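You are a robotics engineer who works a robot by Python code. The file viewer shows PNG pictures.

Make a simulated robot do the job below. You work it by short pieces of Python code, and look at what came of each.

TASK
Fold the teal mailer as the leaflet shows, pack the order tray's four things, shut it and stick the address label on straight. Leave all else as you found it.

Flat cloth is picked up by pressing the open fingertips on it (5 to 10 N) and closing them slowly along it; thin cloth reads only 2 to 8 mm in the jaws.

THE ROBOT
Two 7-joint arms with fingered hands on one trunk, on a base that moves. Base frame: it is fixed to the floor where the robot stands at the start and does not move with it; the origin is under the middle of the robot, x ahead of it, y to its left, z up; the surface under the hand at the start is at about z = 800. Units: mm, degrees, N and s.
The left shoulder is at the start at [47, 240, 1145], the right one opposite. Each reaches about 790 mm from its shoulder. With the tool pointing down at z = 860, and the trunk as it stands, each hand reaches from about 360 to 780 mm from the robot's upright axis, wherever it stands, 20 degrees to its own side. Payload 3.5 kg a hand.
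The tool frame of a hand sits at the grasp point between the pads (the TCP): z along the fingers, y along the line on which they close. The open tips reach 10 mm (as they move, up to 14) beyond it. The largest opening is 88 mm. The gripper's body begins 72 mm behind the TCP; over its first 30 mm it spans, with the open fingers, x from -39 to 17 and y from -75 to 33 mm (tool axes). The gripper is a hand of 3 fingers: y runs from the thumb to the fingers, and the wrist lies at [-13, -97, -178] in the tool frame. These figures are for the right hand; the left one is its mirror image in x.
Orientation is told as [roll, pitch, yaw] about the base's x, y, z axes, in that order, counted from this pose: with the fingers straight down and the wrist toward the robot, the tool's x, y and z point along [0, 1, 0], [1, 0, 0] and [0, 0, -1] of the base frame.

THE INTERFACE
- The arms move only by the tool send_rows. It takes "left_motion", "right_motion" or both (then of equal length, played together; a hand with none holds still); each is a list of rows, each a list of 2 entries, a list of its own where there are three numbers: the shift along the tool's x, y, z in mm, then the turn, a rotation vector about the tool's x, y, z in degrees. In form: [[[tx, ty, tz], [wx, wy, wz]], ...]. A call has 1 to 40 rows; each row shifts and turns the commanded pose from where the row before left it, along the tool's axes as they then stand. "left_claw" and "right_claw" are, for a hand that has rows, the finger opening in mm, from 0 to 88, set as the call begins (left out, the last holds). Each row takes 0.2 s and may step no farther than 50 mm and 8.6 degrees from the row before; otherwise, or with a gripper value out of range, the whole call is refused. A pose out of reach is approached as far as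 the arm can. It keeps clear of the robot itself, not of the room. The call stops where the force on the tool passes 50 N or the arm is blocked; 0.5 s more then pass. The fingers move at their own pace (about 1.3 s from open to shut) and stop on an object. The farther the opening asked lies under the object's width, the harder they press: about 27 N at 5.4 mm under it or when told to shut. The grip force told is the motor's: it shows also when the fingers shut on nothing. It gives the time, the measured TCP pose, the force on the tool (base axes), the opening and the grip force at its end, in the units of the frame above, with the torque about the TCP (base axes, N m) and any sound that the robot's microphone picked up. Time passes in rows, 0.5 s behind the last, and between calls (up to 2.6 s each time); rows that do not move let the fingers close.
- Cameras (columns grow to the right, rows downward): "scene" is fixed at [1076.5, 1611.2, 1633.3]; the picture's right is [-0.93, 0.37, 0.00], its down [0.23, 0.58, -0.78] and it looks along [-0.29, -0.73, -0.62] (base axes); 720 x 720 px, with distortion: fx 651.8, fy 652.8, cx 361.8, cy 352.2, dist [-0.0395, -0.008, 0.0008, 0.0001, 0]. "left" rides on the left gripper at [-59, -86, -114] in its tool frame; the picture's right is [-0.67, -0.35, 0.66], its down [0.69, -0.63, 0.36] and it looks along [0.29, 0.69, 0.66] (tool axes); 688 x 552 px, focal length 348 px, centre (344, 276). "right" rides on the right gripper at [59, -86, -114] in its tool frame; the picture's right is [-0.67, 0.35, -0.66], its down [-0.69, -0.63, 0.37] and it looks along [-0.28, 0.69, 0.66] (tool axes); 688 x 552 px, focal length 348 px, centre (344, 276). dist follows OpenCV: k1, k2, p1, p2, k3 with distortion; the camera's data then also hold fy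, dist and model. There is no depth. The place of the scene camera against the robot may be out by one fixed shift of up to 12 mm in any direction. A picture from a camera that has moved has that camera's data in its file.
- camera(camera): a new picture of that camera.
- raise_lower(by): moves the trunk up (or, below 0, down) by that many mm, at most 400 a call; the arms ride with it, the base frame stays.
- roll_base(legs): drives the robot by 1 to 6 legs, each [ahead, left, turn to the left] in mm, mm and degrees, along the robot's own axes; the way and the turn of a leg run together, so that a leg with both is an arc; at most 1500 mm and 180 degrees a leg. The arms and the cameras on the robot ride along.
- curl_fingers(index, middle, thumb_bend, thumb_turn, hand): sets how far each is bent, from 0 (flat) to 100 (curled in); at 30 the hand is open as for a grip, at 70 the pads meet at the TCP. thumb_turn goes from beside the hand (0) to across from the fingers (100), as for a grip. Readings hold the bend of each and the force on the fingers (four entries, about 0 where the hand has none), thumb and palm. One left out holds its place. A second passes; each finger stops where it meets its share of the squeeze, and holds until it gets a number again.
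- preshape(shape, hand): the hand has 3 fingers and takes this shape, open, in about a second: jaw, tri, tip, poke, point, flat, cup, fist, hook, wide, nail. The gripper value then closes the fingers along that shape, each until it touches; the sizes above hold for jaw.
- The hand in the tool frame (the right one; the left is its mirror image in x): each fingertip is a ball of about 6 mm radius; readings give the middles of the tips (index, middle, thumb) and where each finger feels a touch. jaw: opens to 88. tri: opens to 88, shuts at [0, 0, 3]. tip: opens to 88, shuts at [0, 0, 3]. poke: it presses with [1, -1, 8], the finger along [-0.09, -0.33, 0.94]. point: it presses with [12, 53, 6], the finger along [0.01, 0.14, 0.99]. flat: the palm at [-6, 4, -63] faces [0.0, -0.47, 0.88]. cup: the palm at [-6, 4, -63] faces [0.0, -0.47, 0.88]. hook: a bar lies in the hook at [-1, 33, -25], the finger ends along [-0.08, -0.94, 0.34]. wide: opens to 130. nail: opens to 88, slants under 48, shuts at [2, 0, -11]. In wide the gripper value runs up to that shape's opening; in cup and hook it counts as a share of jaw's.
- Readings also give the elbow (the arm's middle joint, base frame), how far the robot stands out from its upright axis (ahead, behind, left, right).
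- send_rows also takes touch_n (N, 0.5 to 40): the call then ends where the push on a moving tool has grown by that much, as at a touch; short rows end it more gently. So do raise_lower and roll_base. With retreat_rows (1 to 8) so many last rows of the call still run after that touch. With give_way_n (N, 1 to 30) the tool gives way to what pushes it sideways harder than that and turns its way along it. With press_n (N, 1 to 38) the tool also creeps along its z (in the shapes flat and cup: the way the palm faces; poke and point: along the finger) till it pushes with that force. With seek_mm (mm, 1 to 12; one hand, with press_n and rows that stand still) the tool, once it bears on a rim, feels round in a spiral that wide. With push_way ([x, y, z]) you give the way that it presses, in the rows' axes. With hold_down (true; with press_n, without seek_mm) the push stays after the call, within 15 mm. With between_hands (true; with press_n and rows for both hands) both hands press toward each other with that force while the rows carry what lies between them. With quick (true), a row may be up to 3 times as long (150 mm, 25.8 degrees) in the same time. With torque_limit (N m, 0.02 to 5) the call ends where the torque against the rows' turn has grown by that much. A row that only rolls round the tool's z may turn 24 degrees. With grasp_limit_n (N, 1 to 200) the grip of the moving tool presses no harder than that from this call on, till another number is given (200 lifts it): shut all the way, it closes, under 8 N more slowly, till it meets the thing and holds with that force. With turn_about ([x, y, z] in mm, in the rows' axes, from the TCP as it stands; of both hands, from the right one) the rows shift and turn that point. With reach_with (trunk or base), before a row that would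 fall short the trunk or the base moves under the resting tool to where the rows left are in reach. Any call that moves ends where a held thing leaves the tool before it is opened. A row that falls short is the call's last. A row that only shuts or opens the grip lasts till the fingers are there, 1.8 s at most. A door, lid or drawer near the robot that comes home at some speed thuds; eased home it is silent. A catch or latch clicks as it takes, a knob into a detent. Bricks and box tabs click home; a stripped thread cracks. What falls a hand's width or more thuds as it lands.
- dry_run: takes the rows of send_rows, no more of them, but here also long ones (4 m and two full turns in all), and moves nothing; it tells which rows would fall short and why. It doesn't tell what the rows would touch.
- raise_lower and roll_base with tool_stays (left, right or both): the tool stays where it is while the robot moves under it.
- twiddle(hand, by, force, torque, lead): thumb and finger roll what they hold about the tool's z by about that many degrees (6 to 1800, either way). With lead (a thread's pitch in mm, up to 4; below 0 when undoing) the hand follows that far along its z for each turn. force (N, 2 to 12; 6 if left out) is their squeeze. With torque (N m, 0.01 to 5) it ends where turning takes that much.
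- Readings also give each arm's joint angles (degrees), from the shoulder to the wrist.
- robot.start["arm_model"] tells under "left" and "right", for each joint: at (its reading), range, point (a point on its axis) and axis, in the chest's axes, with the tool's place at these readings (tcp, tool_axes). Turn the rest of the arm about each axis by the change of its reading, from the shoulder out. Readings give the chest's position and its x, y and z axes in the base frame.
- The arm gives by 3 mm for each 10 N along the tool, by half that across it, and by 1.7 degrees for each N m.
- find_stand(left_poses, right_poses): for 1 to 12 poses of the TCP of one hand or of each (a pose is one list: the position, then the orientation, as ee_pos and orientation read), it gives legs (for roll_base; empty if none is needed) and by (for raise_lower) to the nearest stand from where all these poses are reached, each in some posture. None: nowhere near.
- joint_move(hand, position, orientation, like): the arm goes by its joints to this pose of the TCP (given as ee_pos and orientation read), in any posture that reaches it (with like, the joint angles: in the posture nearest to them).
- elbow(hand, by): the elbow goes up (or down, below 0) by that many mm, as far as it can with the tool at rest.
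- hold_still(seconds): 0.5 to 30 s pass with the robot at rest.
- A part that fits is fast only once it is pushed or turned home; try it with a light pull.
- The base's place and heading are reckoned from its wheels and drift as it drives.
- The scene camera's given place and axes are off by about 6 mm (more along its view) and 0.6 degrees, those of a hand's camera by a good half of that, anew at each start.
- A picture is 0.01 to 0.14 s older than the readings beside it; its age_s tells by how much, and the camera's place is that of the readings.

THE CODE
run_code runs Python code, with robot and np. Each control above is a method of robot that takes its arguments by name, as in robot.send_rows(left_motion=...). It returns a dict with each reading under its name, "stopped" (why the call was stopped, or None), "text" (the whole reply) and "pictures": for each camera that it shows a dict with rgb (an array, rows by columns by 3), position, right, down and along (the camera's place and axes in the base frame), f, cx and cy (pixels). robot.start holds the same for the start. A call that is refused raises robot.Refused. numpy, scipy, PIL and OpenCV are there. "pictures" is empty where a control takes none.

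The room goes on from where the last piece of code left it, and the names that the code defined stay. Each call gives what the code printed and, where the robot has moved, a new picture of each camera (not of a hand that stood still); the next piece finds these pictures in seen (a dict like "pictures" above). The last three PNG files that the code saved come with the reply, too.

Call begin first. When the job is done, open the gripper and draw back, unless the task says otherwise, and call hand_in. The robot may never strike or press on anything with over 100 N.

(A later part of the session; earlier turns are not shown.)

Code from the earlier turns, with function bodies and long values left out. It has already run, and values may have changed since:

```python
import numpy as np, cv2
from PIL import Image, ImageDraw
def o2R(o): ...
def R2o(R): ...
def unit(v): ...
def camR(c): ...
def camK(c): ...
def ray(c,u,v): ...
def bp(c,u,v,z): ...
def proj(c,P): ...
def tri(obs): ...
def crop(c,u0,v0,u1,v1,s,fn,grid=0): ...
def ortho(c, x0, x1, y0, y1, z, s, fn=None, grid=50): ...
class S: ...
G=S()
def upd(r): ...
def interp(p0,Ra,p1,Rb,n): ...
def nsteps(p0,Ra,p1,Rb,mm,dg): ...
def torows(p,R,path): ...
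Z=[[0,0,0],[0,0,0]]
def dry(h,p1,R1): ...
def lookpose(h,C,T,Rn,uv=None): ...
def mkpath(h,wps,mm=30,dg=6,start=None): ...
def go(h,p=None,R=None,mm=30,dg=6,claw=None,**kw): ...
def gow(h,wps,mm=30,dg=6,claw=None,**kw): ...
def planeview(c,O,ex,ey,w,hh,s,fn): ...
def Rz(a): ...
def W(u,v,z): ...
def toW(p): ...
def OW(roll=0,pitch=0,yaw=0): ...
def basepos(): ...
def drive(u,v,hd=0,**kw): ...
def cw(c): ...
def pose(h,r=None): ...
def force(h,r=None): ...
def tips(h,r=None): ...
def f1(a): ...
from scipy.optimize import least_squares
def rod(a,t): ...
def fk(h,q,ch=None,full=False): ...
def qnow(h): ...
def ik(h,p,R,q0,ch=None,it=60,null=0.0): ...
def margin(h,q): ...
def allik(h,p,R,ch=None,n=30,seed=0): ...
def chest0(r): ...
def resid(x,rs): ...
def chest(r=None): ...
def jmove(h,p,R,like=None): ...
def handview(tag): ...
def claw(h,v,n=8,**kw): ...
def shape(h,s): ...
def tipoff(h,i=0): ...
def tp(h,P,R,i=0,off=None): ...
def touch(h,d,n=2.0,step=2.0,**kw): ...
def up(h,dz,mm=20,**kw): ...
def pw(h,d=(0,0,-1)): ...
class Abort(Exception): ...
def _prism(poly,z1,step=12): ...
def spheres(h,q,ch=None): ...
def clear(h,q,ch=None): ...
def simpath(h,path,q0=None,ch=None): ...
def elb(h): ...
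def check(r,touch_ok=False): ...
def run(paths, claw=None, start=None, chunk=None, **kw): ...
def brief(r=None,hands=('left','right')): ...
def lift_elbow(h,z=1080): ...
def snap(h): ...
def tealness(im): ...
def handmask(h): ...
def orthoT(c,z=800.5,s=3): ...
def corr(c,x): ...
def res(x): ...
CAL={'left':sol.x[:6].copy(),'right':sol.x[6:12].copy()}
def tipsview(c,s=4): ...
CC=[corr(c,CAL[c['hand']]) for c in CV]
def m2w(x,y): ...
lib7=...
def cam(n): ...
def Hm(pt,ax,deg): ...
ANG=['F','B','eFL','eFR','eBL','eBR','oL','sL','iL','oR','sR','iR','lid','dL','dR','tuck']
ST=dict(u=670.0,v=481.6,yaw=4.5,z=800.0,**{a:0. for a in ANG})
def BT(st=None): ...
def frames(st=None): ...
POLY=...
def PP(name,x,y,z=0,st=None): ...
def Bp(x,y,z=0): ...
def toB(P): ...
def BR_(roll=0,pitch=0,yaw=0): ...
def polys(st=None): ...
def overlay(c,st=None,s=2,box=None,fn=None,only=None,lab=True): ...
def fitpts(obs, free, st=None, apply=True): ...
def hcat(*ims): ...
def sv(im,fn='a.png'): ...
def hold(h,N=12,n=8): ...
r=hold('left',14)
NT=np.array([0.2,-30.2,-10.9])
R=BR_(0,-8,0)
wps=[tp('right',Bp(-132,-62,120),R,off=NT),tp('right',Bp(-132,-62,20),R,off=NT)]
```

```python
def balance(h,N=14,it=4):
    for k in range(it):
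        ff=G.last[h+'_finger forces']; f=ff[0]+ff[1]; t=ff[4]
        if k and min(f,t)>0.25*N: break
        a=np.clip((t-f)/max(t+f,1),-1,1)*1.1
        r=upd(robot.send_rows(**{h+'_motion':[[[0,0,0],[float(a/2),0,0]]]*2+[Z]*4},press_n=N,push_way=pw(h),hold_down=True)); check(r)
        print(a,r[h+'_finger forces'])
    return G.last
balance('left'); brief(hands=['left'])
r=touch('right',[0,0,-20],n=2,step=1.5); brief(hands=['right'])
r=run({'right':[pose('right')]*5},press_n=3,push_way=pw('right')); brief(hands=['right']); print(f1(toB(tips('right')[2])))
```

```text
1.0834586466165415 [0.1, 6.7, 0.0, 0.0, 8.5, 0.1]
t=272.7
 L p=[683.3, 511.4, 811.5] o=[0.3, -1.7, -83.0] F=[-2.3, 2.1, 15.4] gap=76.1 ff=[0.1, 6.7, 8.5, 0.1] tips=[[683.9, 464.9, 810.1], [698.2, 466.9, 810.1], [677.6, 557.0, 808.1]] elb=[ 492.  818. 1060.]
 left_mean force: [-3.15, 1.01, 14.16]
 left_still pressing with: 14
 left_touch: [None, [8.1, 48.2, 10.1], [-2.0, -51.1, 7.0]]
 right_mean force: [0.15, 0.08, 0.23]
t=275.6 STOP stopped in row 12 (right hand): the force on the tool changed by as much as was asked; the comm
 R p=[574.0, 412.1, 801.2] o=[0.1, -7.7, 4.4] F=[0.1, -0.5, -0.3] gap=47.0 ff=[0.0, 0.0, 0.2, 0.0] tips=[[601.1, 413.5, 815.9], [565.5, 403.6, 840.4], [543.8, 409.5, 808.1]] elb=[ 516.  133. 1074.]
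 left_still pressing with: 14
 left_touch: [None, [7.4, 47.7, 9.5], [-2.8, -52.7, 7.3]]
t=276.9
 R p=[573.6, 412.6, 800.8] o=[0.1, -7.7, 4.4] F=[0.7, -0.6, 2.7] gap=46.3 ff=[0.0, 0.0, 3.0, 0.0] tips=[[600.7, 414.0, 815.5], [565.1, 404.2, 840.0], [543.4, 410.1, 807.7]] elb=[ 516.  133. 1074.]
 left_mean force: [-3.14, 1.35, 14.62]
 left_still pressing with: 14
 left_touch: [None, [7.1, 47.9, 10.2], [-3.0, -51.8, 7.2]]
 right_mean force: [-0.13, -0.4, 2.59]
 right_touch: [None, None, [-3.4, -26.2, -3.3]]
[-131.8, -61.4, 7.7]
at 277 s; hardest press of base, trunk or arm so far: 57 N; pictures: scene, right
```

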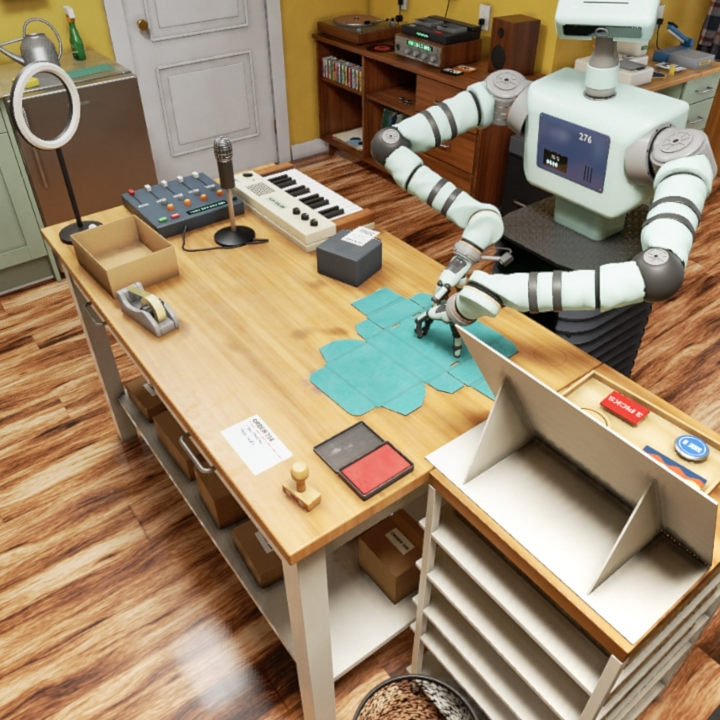

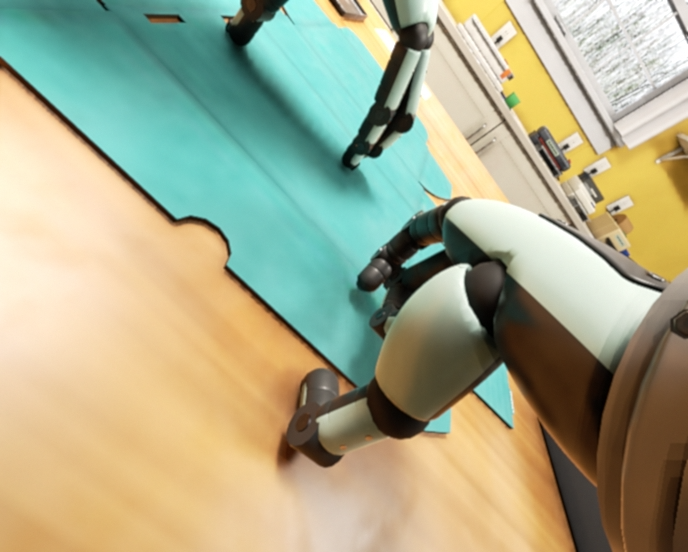

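```python
def Bv(x,y,z=0): return Rz(ST['yaw'])@np.array([x,y,z],float)
def slide(h,d,N=3,mm=1.0,tail=2):
    p,R=pose(h); pa=mkpath(h,[(p+d,R)],mm=mm); pa+=[pa[-1]]*tail
    return run({h:pa},press_n=N,push_way=pw(h))
def tb(h,i): return f1(toB(tips(h)[i]))
for d in (8,3,3,3):
    r=slide('right',Bv(d,0)); print(tb('right',2),r.get('right_mean force'),r.get('right_touch'),r['right_finger forces'][4])
c=cam('right'); cl=cam('left')
sv(hcat(overlay(c,s=3,box=(150,200,430,480)),overlay(cl,s=3,box=(400,0,688,280))))
```

```text
[-124.8, -60.8, 7.5] [-1.49, 0.91, 1.99] [None, None, [-2.9, -26.2, -3.8]] 2.7
[-121.6, -60.6, 5.9] [-1.23, -0.45, 2.87] [None, None, [-3.1, -26.6, -4.1]] 3.3
[-119.8, -61.4, 5.9] [-3.42, -2.69, 3.15] [None, None, [-0.9, -26.7, -5.6]] 6.0
[-118.3, -60.9, 6.8] [-5.36, -3.84, 3.43] [None, None, [-0.9, -26.1, -6.1]] 7.8
at 284 s; hardest press of base, trunk or arm so far: 57 N; pictures: scene, right, a.png
```

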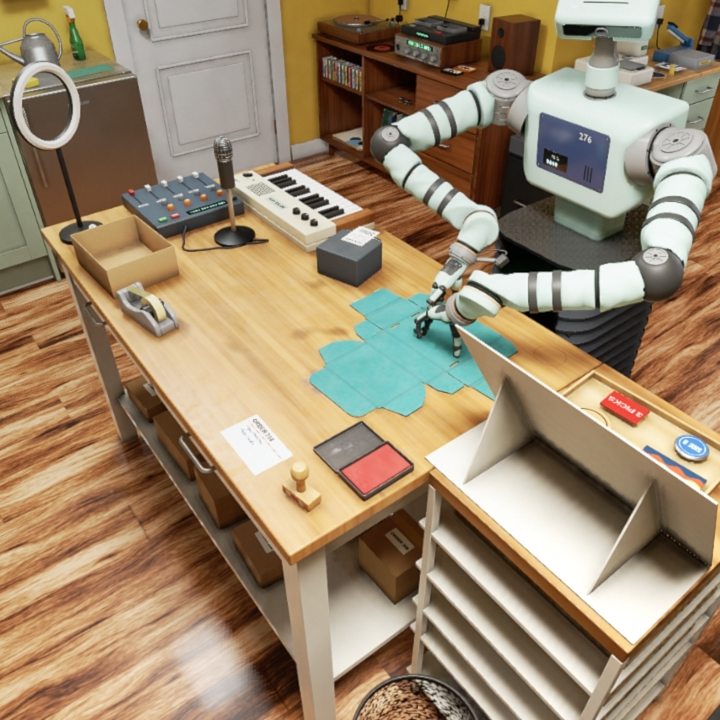

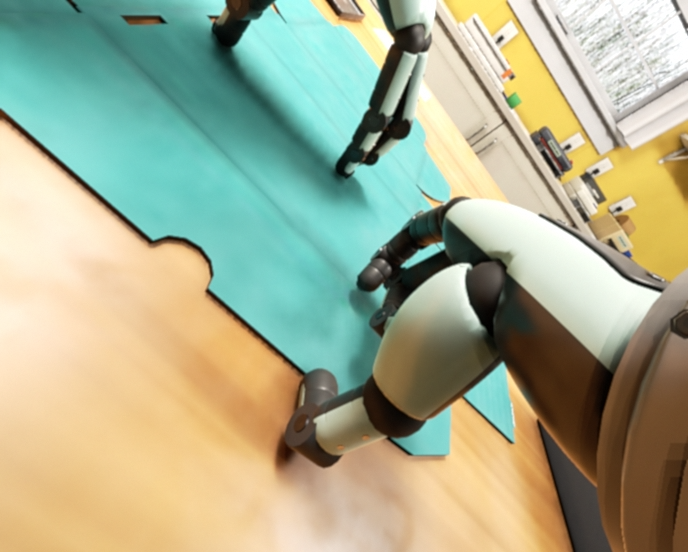

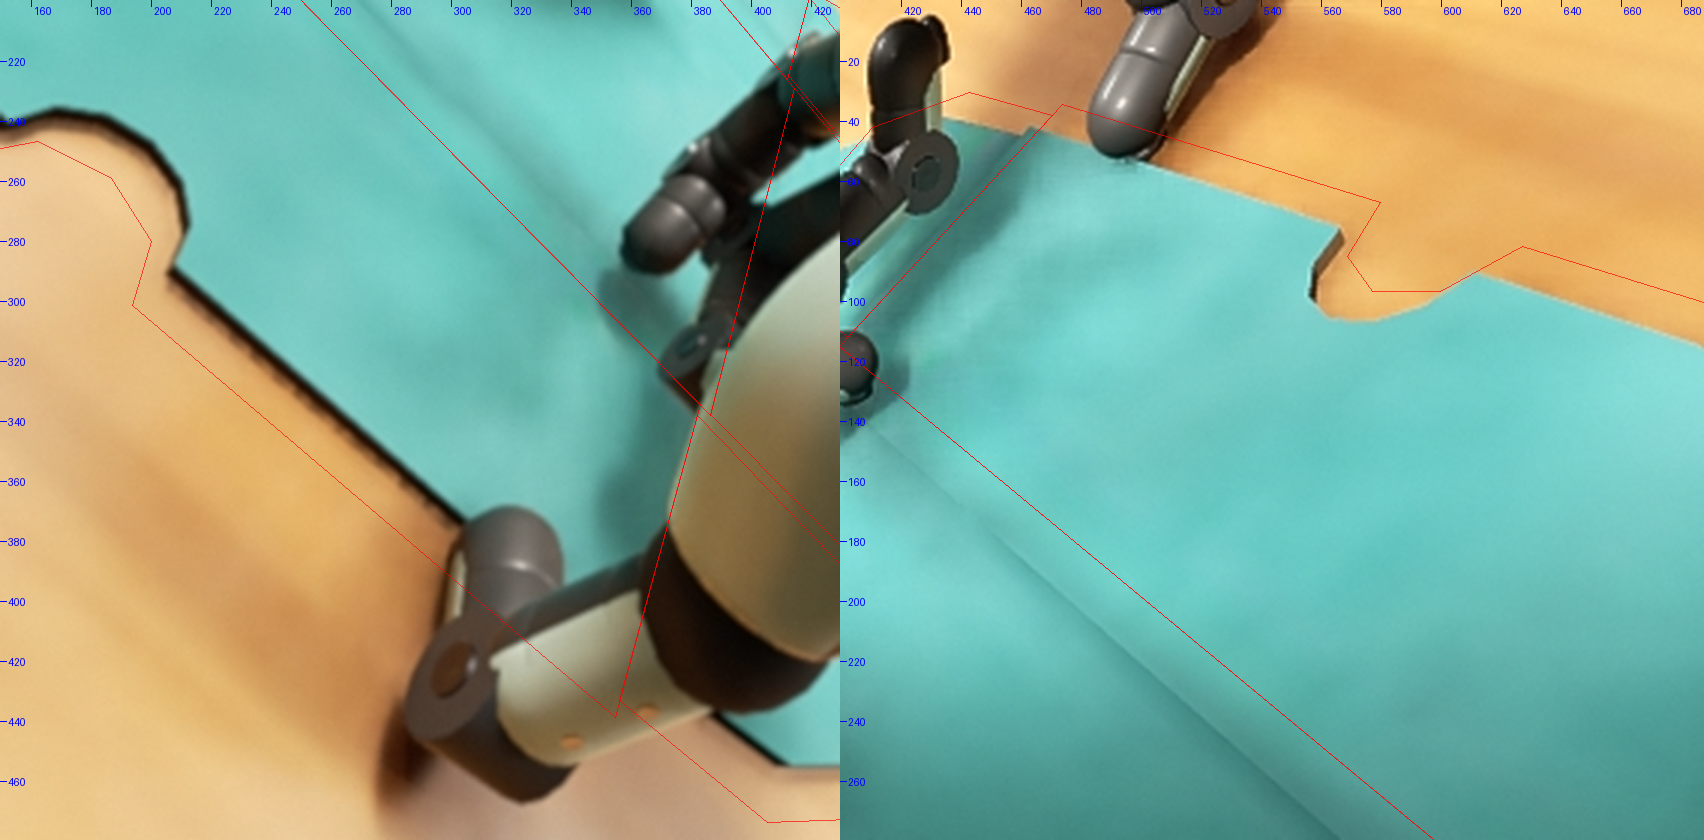

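```python
p0,R0n=pose('right')
def arcpath(p0,R,r,a0,a1,n,dirv,extra=0):
    out=[]
    for a in np.radians(np.linspace(a0,a1,n+1)[1:]):
        out.append((p0+dirv*(r*(np.cos(np.radians(a0))-np.cos(a))+extra)+np.array([0,0,r*(np.sin(a)-np.sin(np.radians(a0)))]),R))
    return out
r=run({'right':arcpath(p0,R0n,58,0,15,8,Bv(1,0))+[]}); brief()
c=cam('right'); cl=cam('left')
sv(hcat(overlay(c,s=3,box=(150,200,430,480)),overlay(cl,s=3,box=(400,0,688,280))))
```

```text
t=285.6
 L p=[683.9, 509.0, 811.2] o=[0.3, -1.6, -83.1] F=[1.6, -0.5, 13.9] gap=74.9 ff=[0.1, 4.4, 9.7, 0.0] tips=[[684.4, 462.5, 809.8], [699.1, 464.9, 809.8], [678.0, 555.7, 808.3]] elb=[ 492.  817. 1058.]
 R p=[591.1, 415.6, 814.1] o=[-0.1, -7.7, 4.5] F=[-1.1, 0.6, -0.3] gap=46.0 ff=[0.1, 0.1, 0.1, 0.1] tips=[[618.1, 417.0, 828.8], [582.5, 407.2, 853.3], [561.1, 413.3, 821.3]] elb=[ 520.  128. 1089.]
 left_still pressing with: 14
 left_touch: [None, [7.5, 47.4, 10.4], [-3.0, -51.8, 7.1]]
at 286 s; hardest press of base, trunk or arm so far: 57 N; pictures: scene, right, a.png
```

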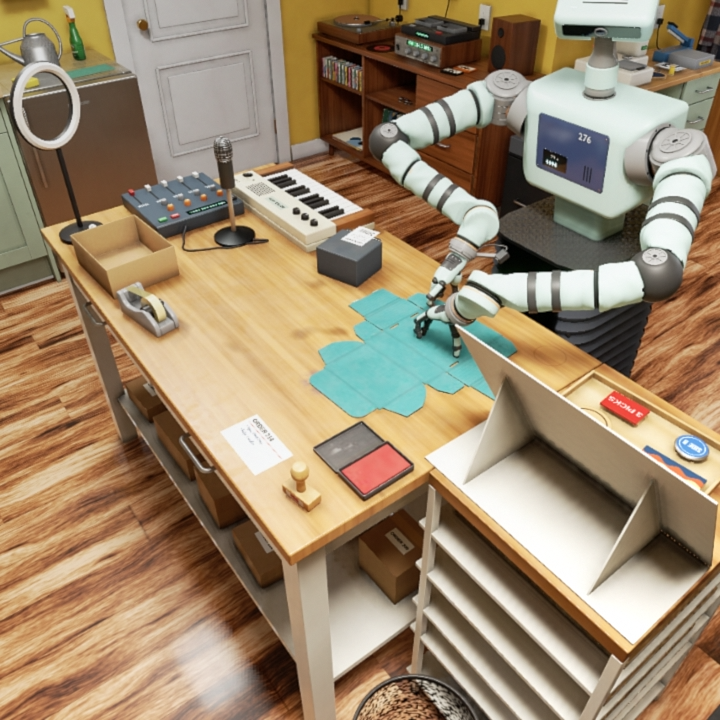

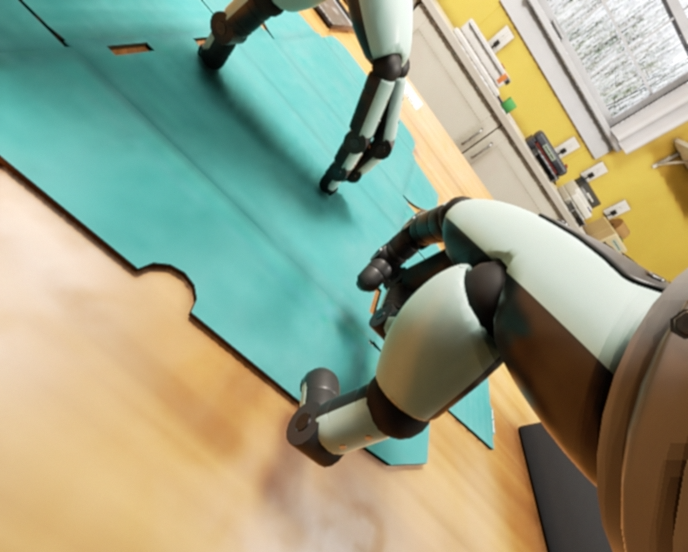

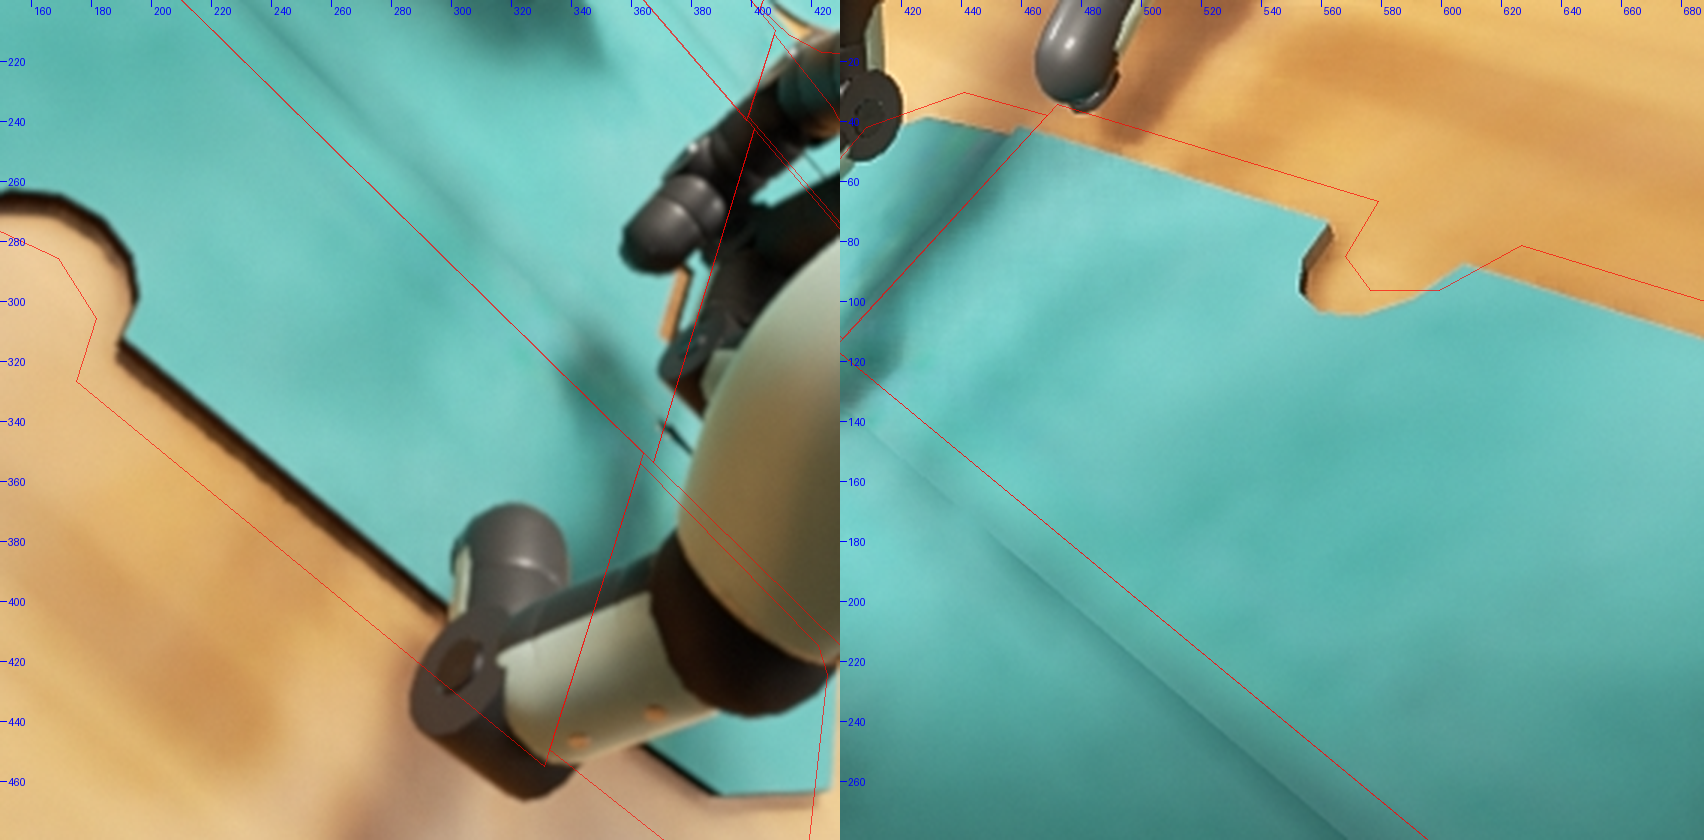

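```python
lib8 = r'''
from scipy.ndimage import map_coordinates
def tealness(im):
    f=im.astype(np.float32); return np.clip(((f[...,1]+f[...,2])/2-f[...,0]-10)/30,0,1)
def woodness(im):
    f=im.astype(np.float32); return (f[...,0]-f[...,2]>22)&(f[...,0]>90)
def _free_edges():
    out=[]
    skip={'base':[0,1,2,3],'F':[0,1,8],'B':[0,1,2,3],'lid':[0,1,2,3],'tuck':[0]}
    for k,P in POLY.items():
        P=np.array(P,float); cen=P.mean(0)
        sk=skip.get(k)
        if sk is None: sk={'e':[len(P)-1],'o':[1,3],'s':[0,1,2,3],'i':[3],'d':[len(P)-1]}[k[0]]
        for i in range(len(P)):
            if i in sk: continue
            a,b=P[i],P[(i+1)%len(P)]; L=np.linalg.norm(b-a); n=np.array([(b-a)[1],-(b-a)[0]])/L
            if n@((a+b)/2-cen)<0: n=-n
            m=max(1,int(L/5))
            for t in (np.arange(m)+.5)/m: out.append((k,a+(b-a)*t,n,(b-a)/L))
    for sx in (1,-1):
        for sy in (1,-1):
            for t in (-7,0,7):
                out.append(('base',np.array([31.4*sx+t,85.3*sy]),np.array([0,sy*1.]),np.array([1.,0])))
                out.append(('base',np.array([31.4*sx+t,89.7*sy]),np.array([0,-sy*1.]),np.array([1.,0])))
            for e in (1,-1): out.append(('base',np.array([31.4*sx+12.3*e,87.5*sy]),np.array([-e*1.,0]),np.array([0,1.])))
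    return out
EDG=_free_edges()
def fitedges(cams,free,panels=None,rng=(14,7,3),apply=True,st=None):
    st=dict(st or ST); E=[e for e in EDG if panels is None or e[0] in panels]
    def pts(s,E,off=0,tan=0,z=0.75):
        T=frames(s); return np.array([(T[k]@np.r_[p+n*off+t*tan,z,1])[:3] for k,p,n,t in E])
    pre=[(tealness(c['rgb']),woodness(c['rgb']).astype(np.float32)) for c in cams]
    for R_ in rng:
        M=[]
        for c,(te,wo) in zip(cams,pre):
            a=proj(c,pts(st,E)); t=proj(c,pts(st,E,tan=1))-a; o=proj(c,pts(st,E,off=1))-a
            n=np.c_[t[:,1],-t[:,0]]; n/=np.linalg.norm(n,axis=1)[:,None]+1e-9; n*=np.sign((n*o).sum(1))[:,None]
            s=np.arange(-R_-3,R_+9,.5); H,Wd=te.shape; sel=[];tg=[]
            for i in range(len(E)):
                if not(3<a[i,0]<Wd-3 and 3<a[i,1]<H-3): continue
                xy=a[i]+s[:,None]*n[i]; v=map_coordinates(te,[xy[:,1],xy[:,0]],order=1,mode='nearest'); w=map_coordinates(wo,[xy[:,1],xy[:,0]],order=1,mode='nearest')
                cand=[j for j in range(5,len(s)-14) if v[j]>=.5>v[j+1] and v[j-5:j].min()>.5 and w[j:j+14].max()>.9]
                if cand:
                    j=min(cand,key=lambda j:abs(s[j])); d=s[j]+.5*(v[j]-.5)/(v[j]-v[j+1]); sel.append(i); tg.append(a[i]+d*n[i])
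            if sel: M.append((c,[E[i] for i in sel],np.array(tg),n[sel]))
        x0=np.array([st[k] for k in free],float)
        def f(x):
            s=dict(st); s.update(zip(free,x))
            return np.concatenate([((proj(c,pts(s,Es))-tg)*n).sum(1) for c,Es,tg,n in M]+[0.05*(x-x0)])
        so=least_squares(f,x0,loss='cauchy',f_scale=max(1,R_/4)); st.update({k:round(float(v),1) for k,v in zip(free,so.x)})
    print({k:st[k] for k in free},'n',len(so.fun),'med',round(float(np.median(np.abs(so.fun))),2))
    if apply: ST.update(st)
    return st
'''
open('lib8.py','w').write(lib8); exec(lib8)
s0=dict(ST)
fitedges(CC,['u','v','yaw','z'],apply=False)
fitedges([c],['u','v','yaw','F'],apply=False); fitedges([cl],['u','v','yaw','F'],apply=False)
fitedges([c,cl],['u','v','yaw','F'])
sv(hcat(overlay(c,s=1.3),overlay(cl,s=1.3)))
```

```text
{'u': 670.4, 'v': 483.6, 'yaw': 4.5, 'z': 800.2} n 1427 med 0.8
{'u': 676.4, 'v': 485.5, 'yaw': 5.6, 'F': 1.5} n 122 med 0.57
{'u': 674.4, 'v': 482.7, 'yaw': 5.5, 'F': -0.6} n 87 med 0.27
{'u': 675.8, 'v': 483.1, 'yaw': 5.8, 'F': 2.2} n 198 med 0.59
at 286 s; hardest press of base, trunk or arm so far: 57 N; pictures: a.png
```

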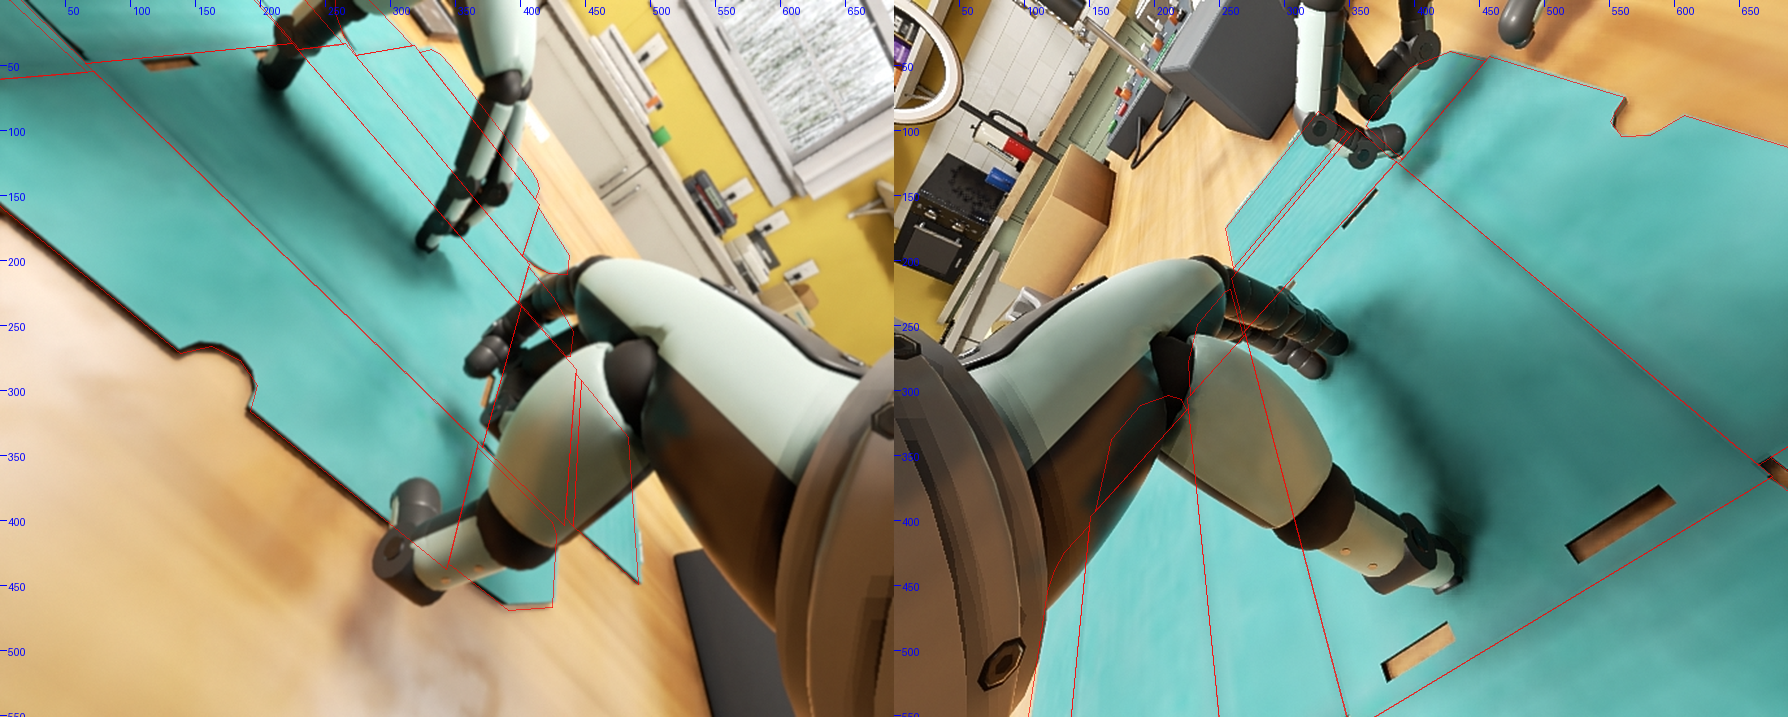

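```python
R=BR_(0,-15,0)
gow('right',[tp('right',Bp(-132,-55,20),R,off=NT),tp('right',Bp(-130,-55,12),R,off=NT)],mm=8)
r=touch('right',[0,0,-10],n=1.5,step=1.0)
r=run({'right':[pose('right')]*4},press_n=2,push_way=pw('right')); print(tb('right',2),r.get('right_mean force'),r.get('right_touch'))
x=toB(tips('right')[2])[0]
r=slide('right',Bv(-121.5-x,0),N=2); print(tb('right',2),r.get('right_mean force'),r.get('right_touch'))
p,R=pose('right')
pa=[(p,R)]*4+mkpath('right',[(p+[0,0,6],R)],mm=0.75)+[(p+[0,0,6],R)]*2
r=run({'right':pa},press_n=2.5,push_way=pw('right',Bv(1,0))); print(tb('right',2),r.get('right_mean force'),r.get('right_touch'))
c=cam('right'); cl=cam('left')
sv(hcat(overlay(c,s=3,box=(150,200,430,480)),overlay(cl,s=3,box=(400,0,688,280))))
```

```text
[-130.0, -56.3, 5.4] [0.54, 0.2, 1.79] [None, None, [-3.2, -32.4, -5.6]]
[-124.0, -57.2, 7.5] [-5.89, -3.31, 1.52] [None, None, [-2.0, -27.7, -4.8]]
[-121.1, -55.2, 11.6] [0.27, -0.1, -0.2] None
at 296 s; hardest press of base, trunk or arm so far: 57 N; pictures: scene, right, a.png
```

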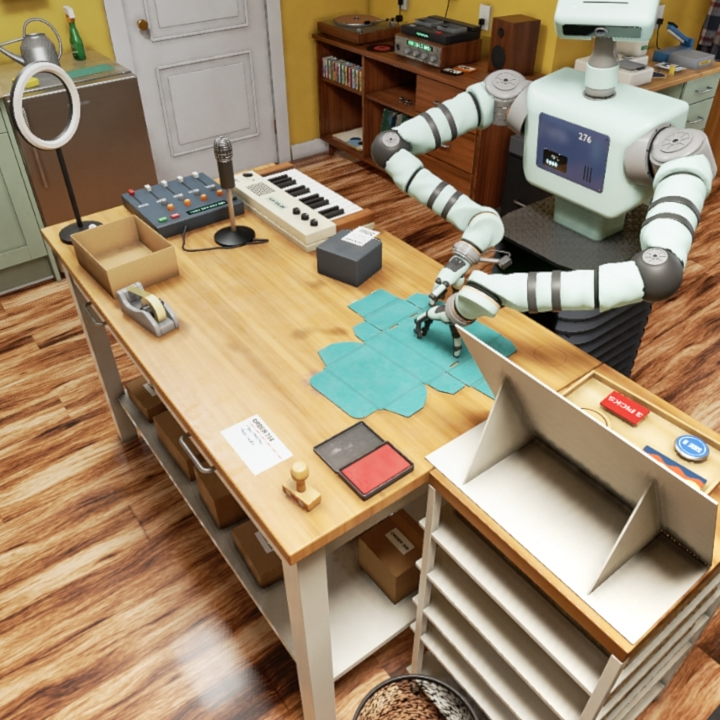

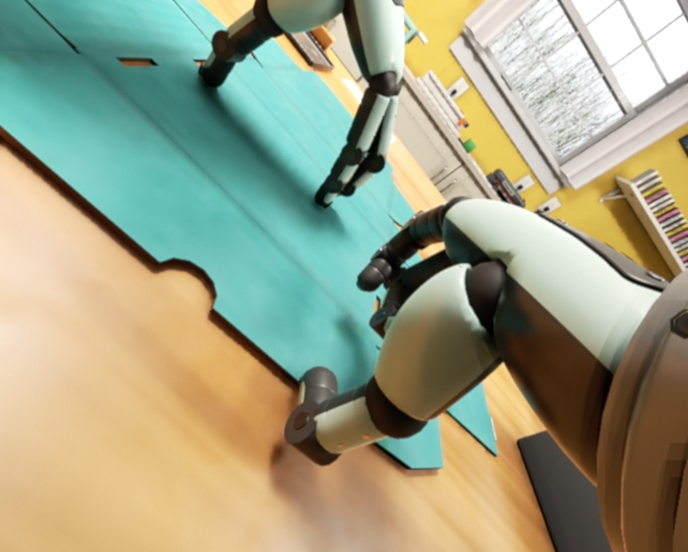

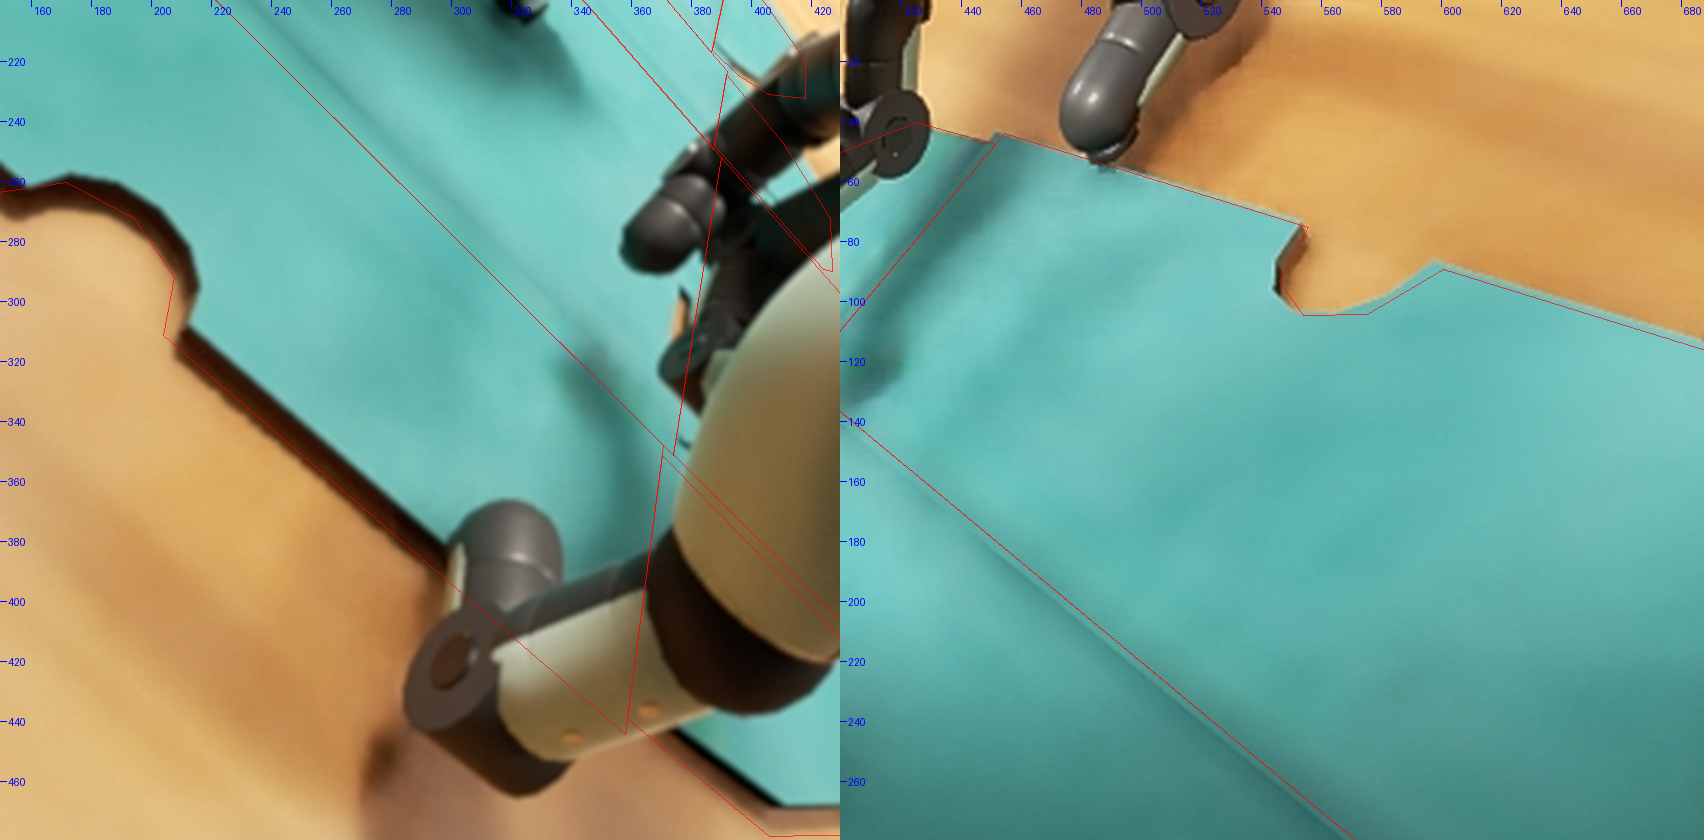

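```python
p,R=pose('right')
go('right',p+Bv(-6,0,-1),R,mm=3)
r=touch('right',[0,0,-8],n=1.5,step=1.0); print(tb('right',2),r.get('right_touch'))
c=cam('right'); cl=cam('left'); fitedges([c,cl],['u','v','yaw','F'])
p,R=pose('right'); x=toB(tips('right')[2])[0]; print(x)
p1=p+Bv(-121.5-x,0)
pa=mkpath('right',[(p1,R)],mm=2)
for a in np.radians(np.arange(4.5,31,1.5)):
    pa.append((p1+Bv(58*(1-np.cos(a))+4*a,0,58*np.sin(a)-3),R))
r=run({'right':pa+[pa[-1]]*2},chunk=40); brief(); 
c=cam('right'); cl=cam('left')
sv(hcat(overlay(c,s=3,box=(150,200,430,480)),overlay(cl,s=3,box=(400,0,688,280))))
```

```text
[-127.4, -56.7, 6.1] [None, None, [-4.1, -32.7, -5.0]]
{'u': 677.3, 'v': 484.3, 'yaw': 6.5, 'F': 3.8} n 178 med 0.73
-129.75596238954552
t=308.1
 L p=[684.3, 510.1, 811.8] o=[0.5, -1.6, -83.4] F=[3.8, 2.1, 14.6] gap=73.9 ff=[0.1, 5.5, 8.9, 0.0] tips=[[684.6, 463.5, 810.3], [698.8, 465.4, 808.8], [678.9, 555.1, 809.4]] elb=[ 491.  817. 1059.]
 R p=[602.0, 418.1, 828.5] o=[-0.3, -15.2, 6.0] F=[-4.5, -3.1, -1.6] gap=46.1 ff=[0.0, 0.0, 7.4, 0.0] tips=[[626.9, 420.1, 846.6], [588.7, 409.2, 866.2], [571.8, 415.3, 831.3]] elb=[ 519.  131. 1083.]
 left_mean force: [2.57, 3.94, 14.39]
 left_still pressing with: 14
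 left_touch: [None, [7.3, 48.4, 10.4], [-3.3, -50.5, 6.8]]
 right_mean force: [-4.32, -5.13, -1.95]
 right_touch: [None, None, [3.7, -24.9, -6.2]]
at 308 s; hardest press of base, trunk or arm so far: 57 N; pictures: scene, right, a.png
```

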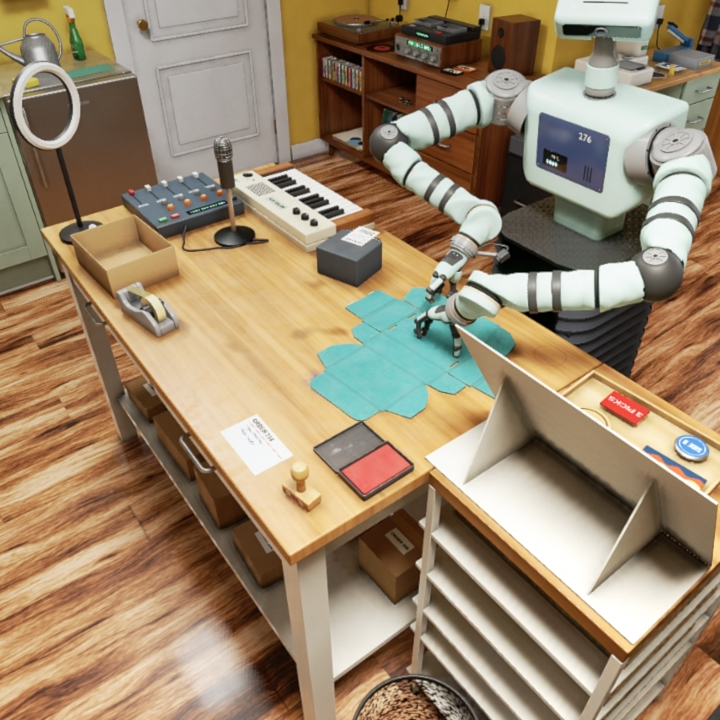

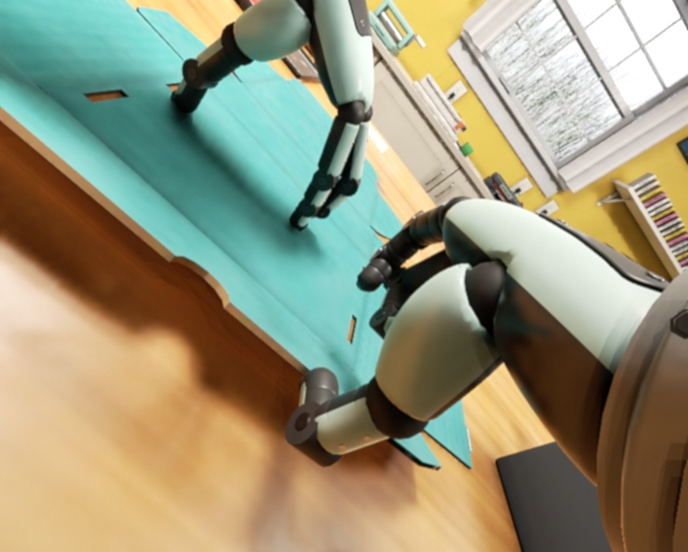

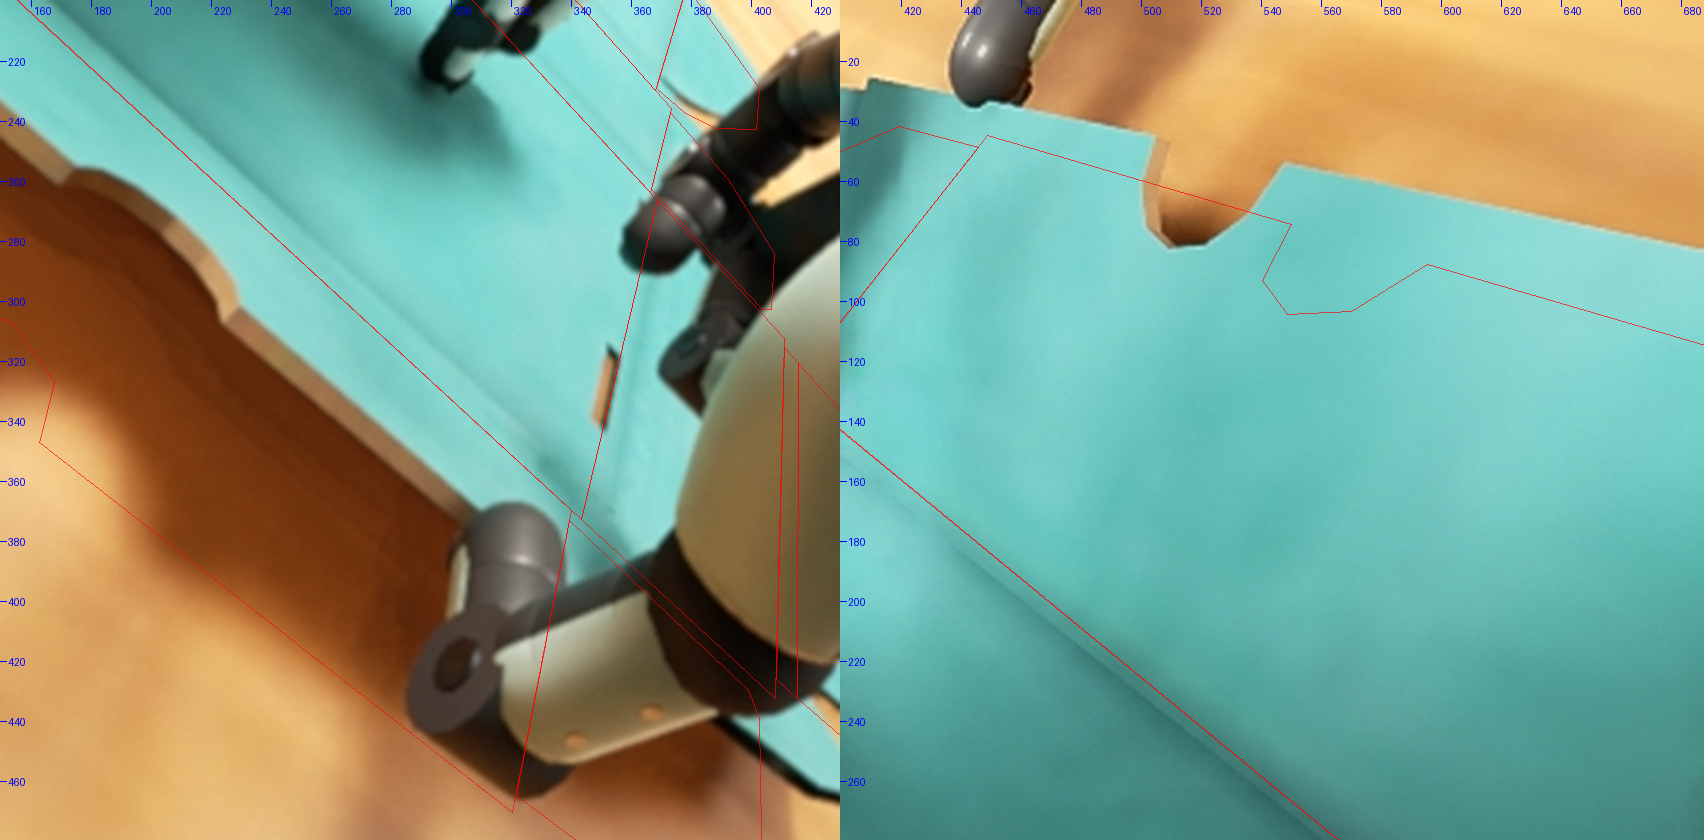

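```python
ST['F']=28; fitedges([c,cl],['u','v','yaw','F'])
p,R=pose('right'); go('right',p+Bv(-18,0,-6),R,mm=4)
c=cam('right'); cl=cam('left'); ST['F']=18; fitedges([c,cl],['u','v','yaw','F'],rng=(25,12,5,3))
sv(hcat(overlay(c,s=1.3),overlay(cl,s=1.3)))
```

```text
{'u': 679.6, 'v': 484.2, 'yaw': 7.9, 'F': 30.7} n 203 med 0.65
{'u': 679.1, 'v': 482.5, 'yaw': 7.8, 'F': 14.3} n 238 med 0.74
at 312 s; hardest press of base, trunk or arm so far: 57 N; pictures: scene, right, a.png
```

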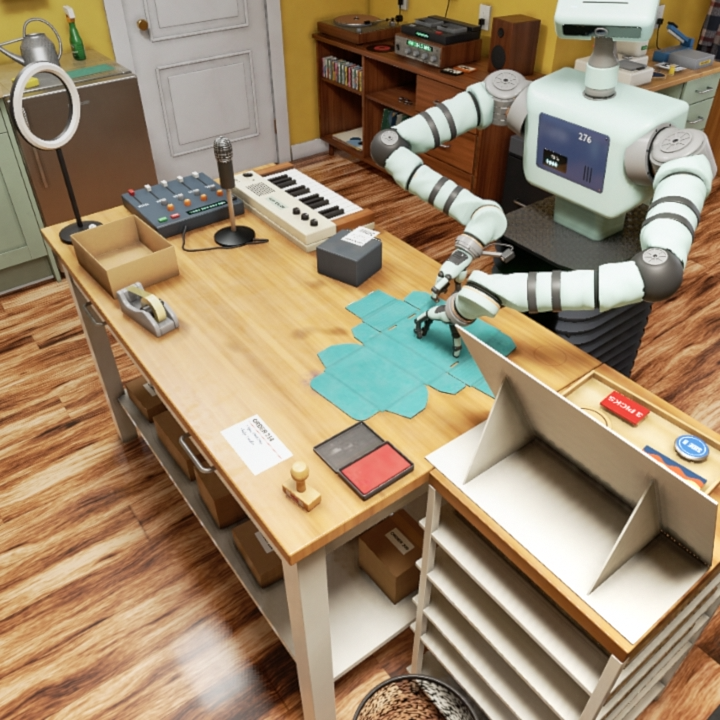

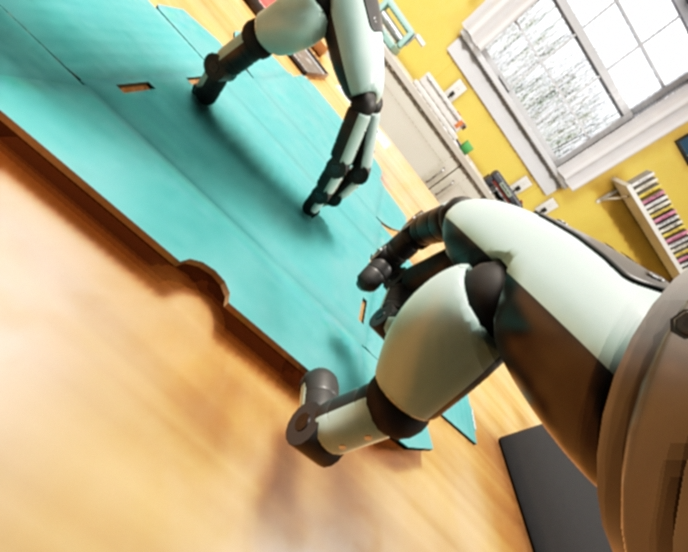

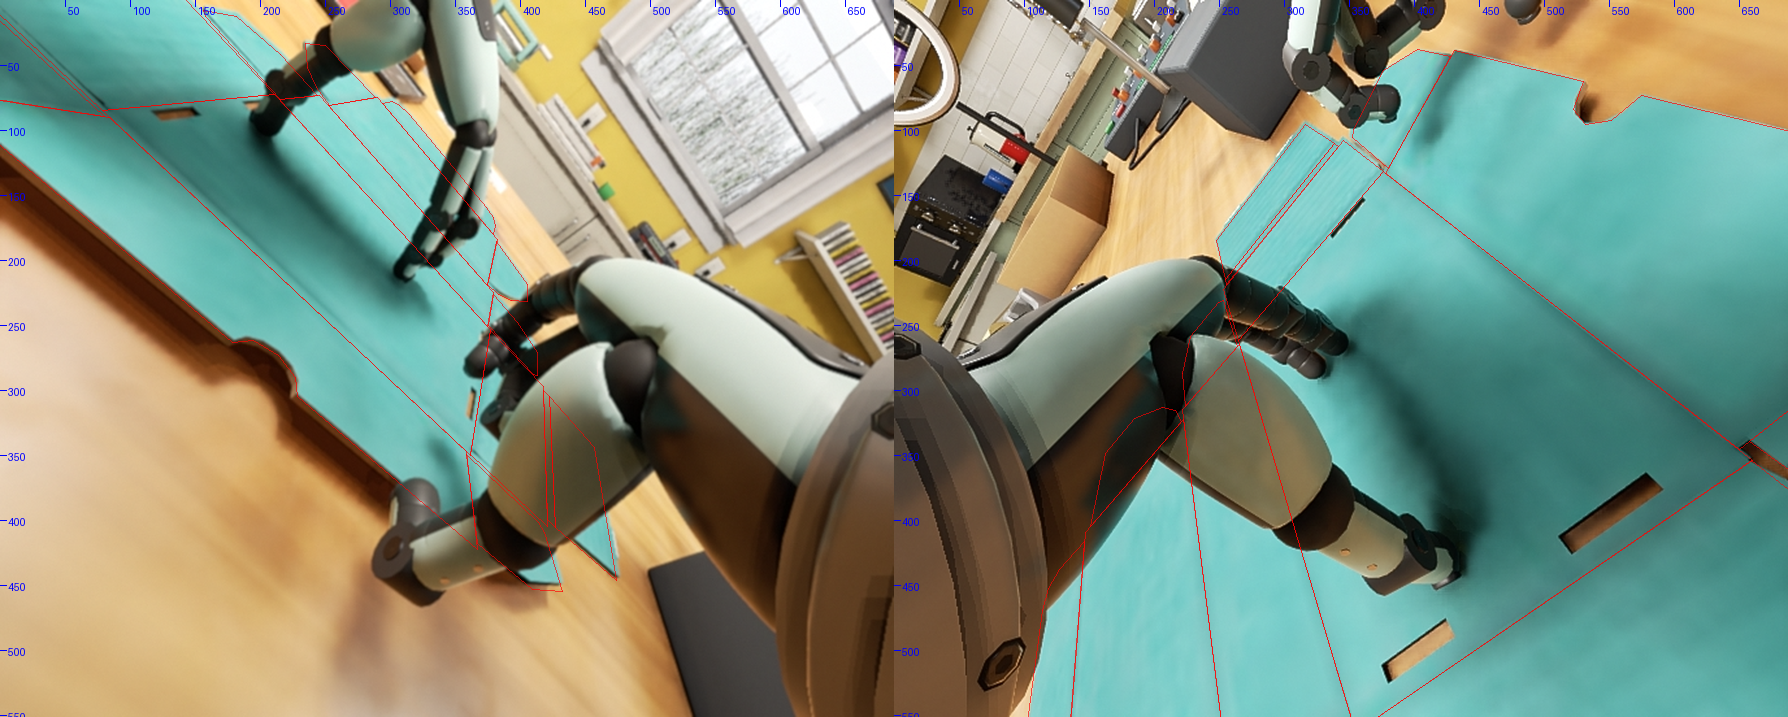

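```python
def arcB(cx,r,a,y,sgn,offs=6.0):
    # tip centre behind a panel hinged at bx=cx (sgn=-1: front wall, +1: back wall)
    a=np.radians(a); return Bp(cx+sgn*(r*np.cos(a)+offs*np.sin(a)),y,r*np.sin(a)-offs*np.cos(a)+0.5)
R=BR_(0,-15,0)
gow('right',[tp('right',Bp(-135,-62,8),R,off=NT),tp('right',Bp(-111,-62,7.5),R,off=NT)],mm=4)
pa=[tp('right',arcB(-60.5,49,a,-62,-1),R,off=NT) for a in np.arange(17,111,3.1)]
print(simpath('right',pa))
r=run({'right':pa+[pa[-1]]*3},chunk=40); brief()
c=cam('right'); cl=cam('left')
ST['F']=108; fitedges([cl],['F'],panels=['F','eFL','eFR'],rng=(25,12,5,3))
sv(hcat(overlay(c,s=1.3),overlay(cl,s=1.3)))
```

```text
{'clear': (63, 'palm', 'table'), 'err': 0.0, 'margin': 25, 'elbow_z': 1081, 'q': array([ 87.,  38., -99., 111.,  44., -87., 134.])}
t=324.2
 L p=[684.5, 510.0, 811.7] o=[0.4, -1.3, -83.4] F=[4.0, 1.9, 14.0] gap=72.9 ff=[0.1, 3.2, 10.8, 0.0] tips=[[684.8, 463.5, 810.0], [698.0, 465.1, 809.4], [679.3, 554.6, 810.3]] elb=[ 494.  815. 1063.]
 R p=[669.3, 417.4, 847.5] o=[0.3, -14.8, 7.8] F=[-4.1, -0.4, -0.2] gap=46.9 ff=[0.0, 0.0, 3.9, 0.0] tips=[[694.2, 420.1, 865.4], [656.6, 407.7, 885.3], [637.8, 412.8, 850.1]] elb=[ 528.  125. 1119.]
 left_mean force: [3.84, 1.93, 14.47]
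 left_still pressing with: 14
 left_touch: [None, [7.5, 48.3, 10.1], [-2.8, -50.1, 7.0]]
 right_mean force: [-3.26, -2.28, -0.13]
 right_touch: [None, None, [-3.5, -26.4, -4.1]]
{'F': 105.3} n 10 med 1.55
at 325 s; hardest press of base, trunk or arm so far: 57 N; pictures: scene, right, a.png
```

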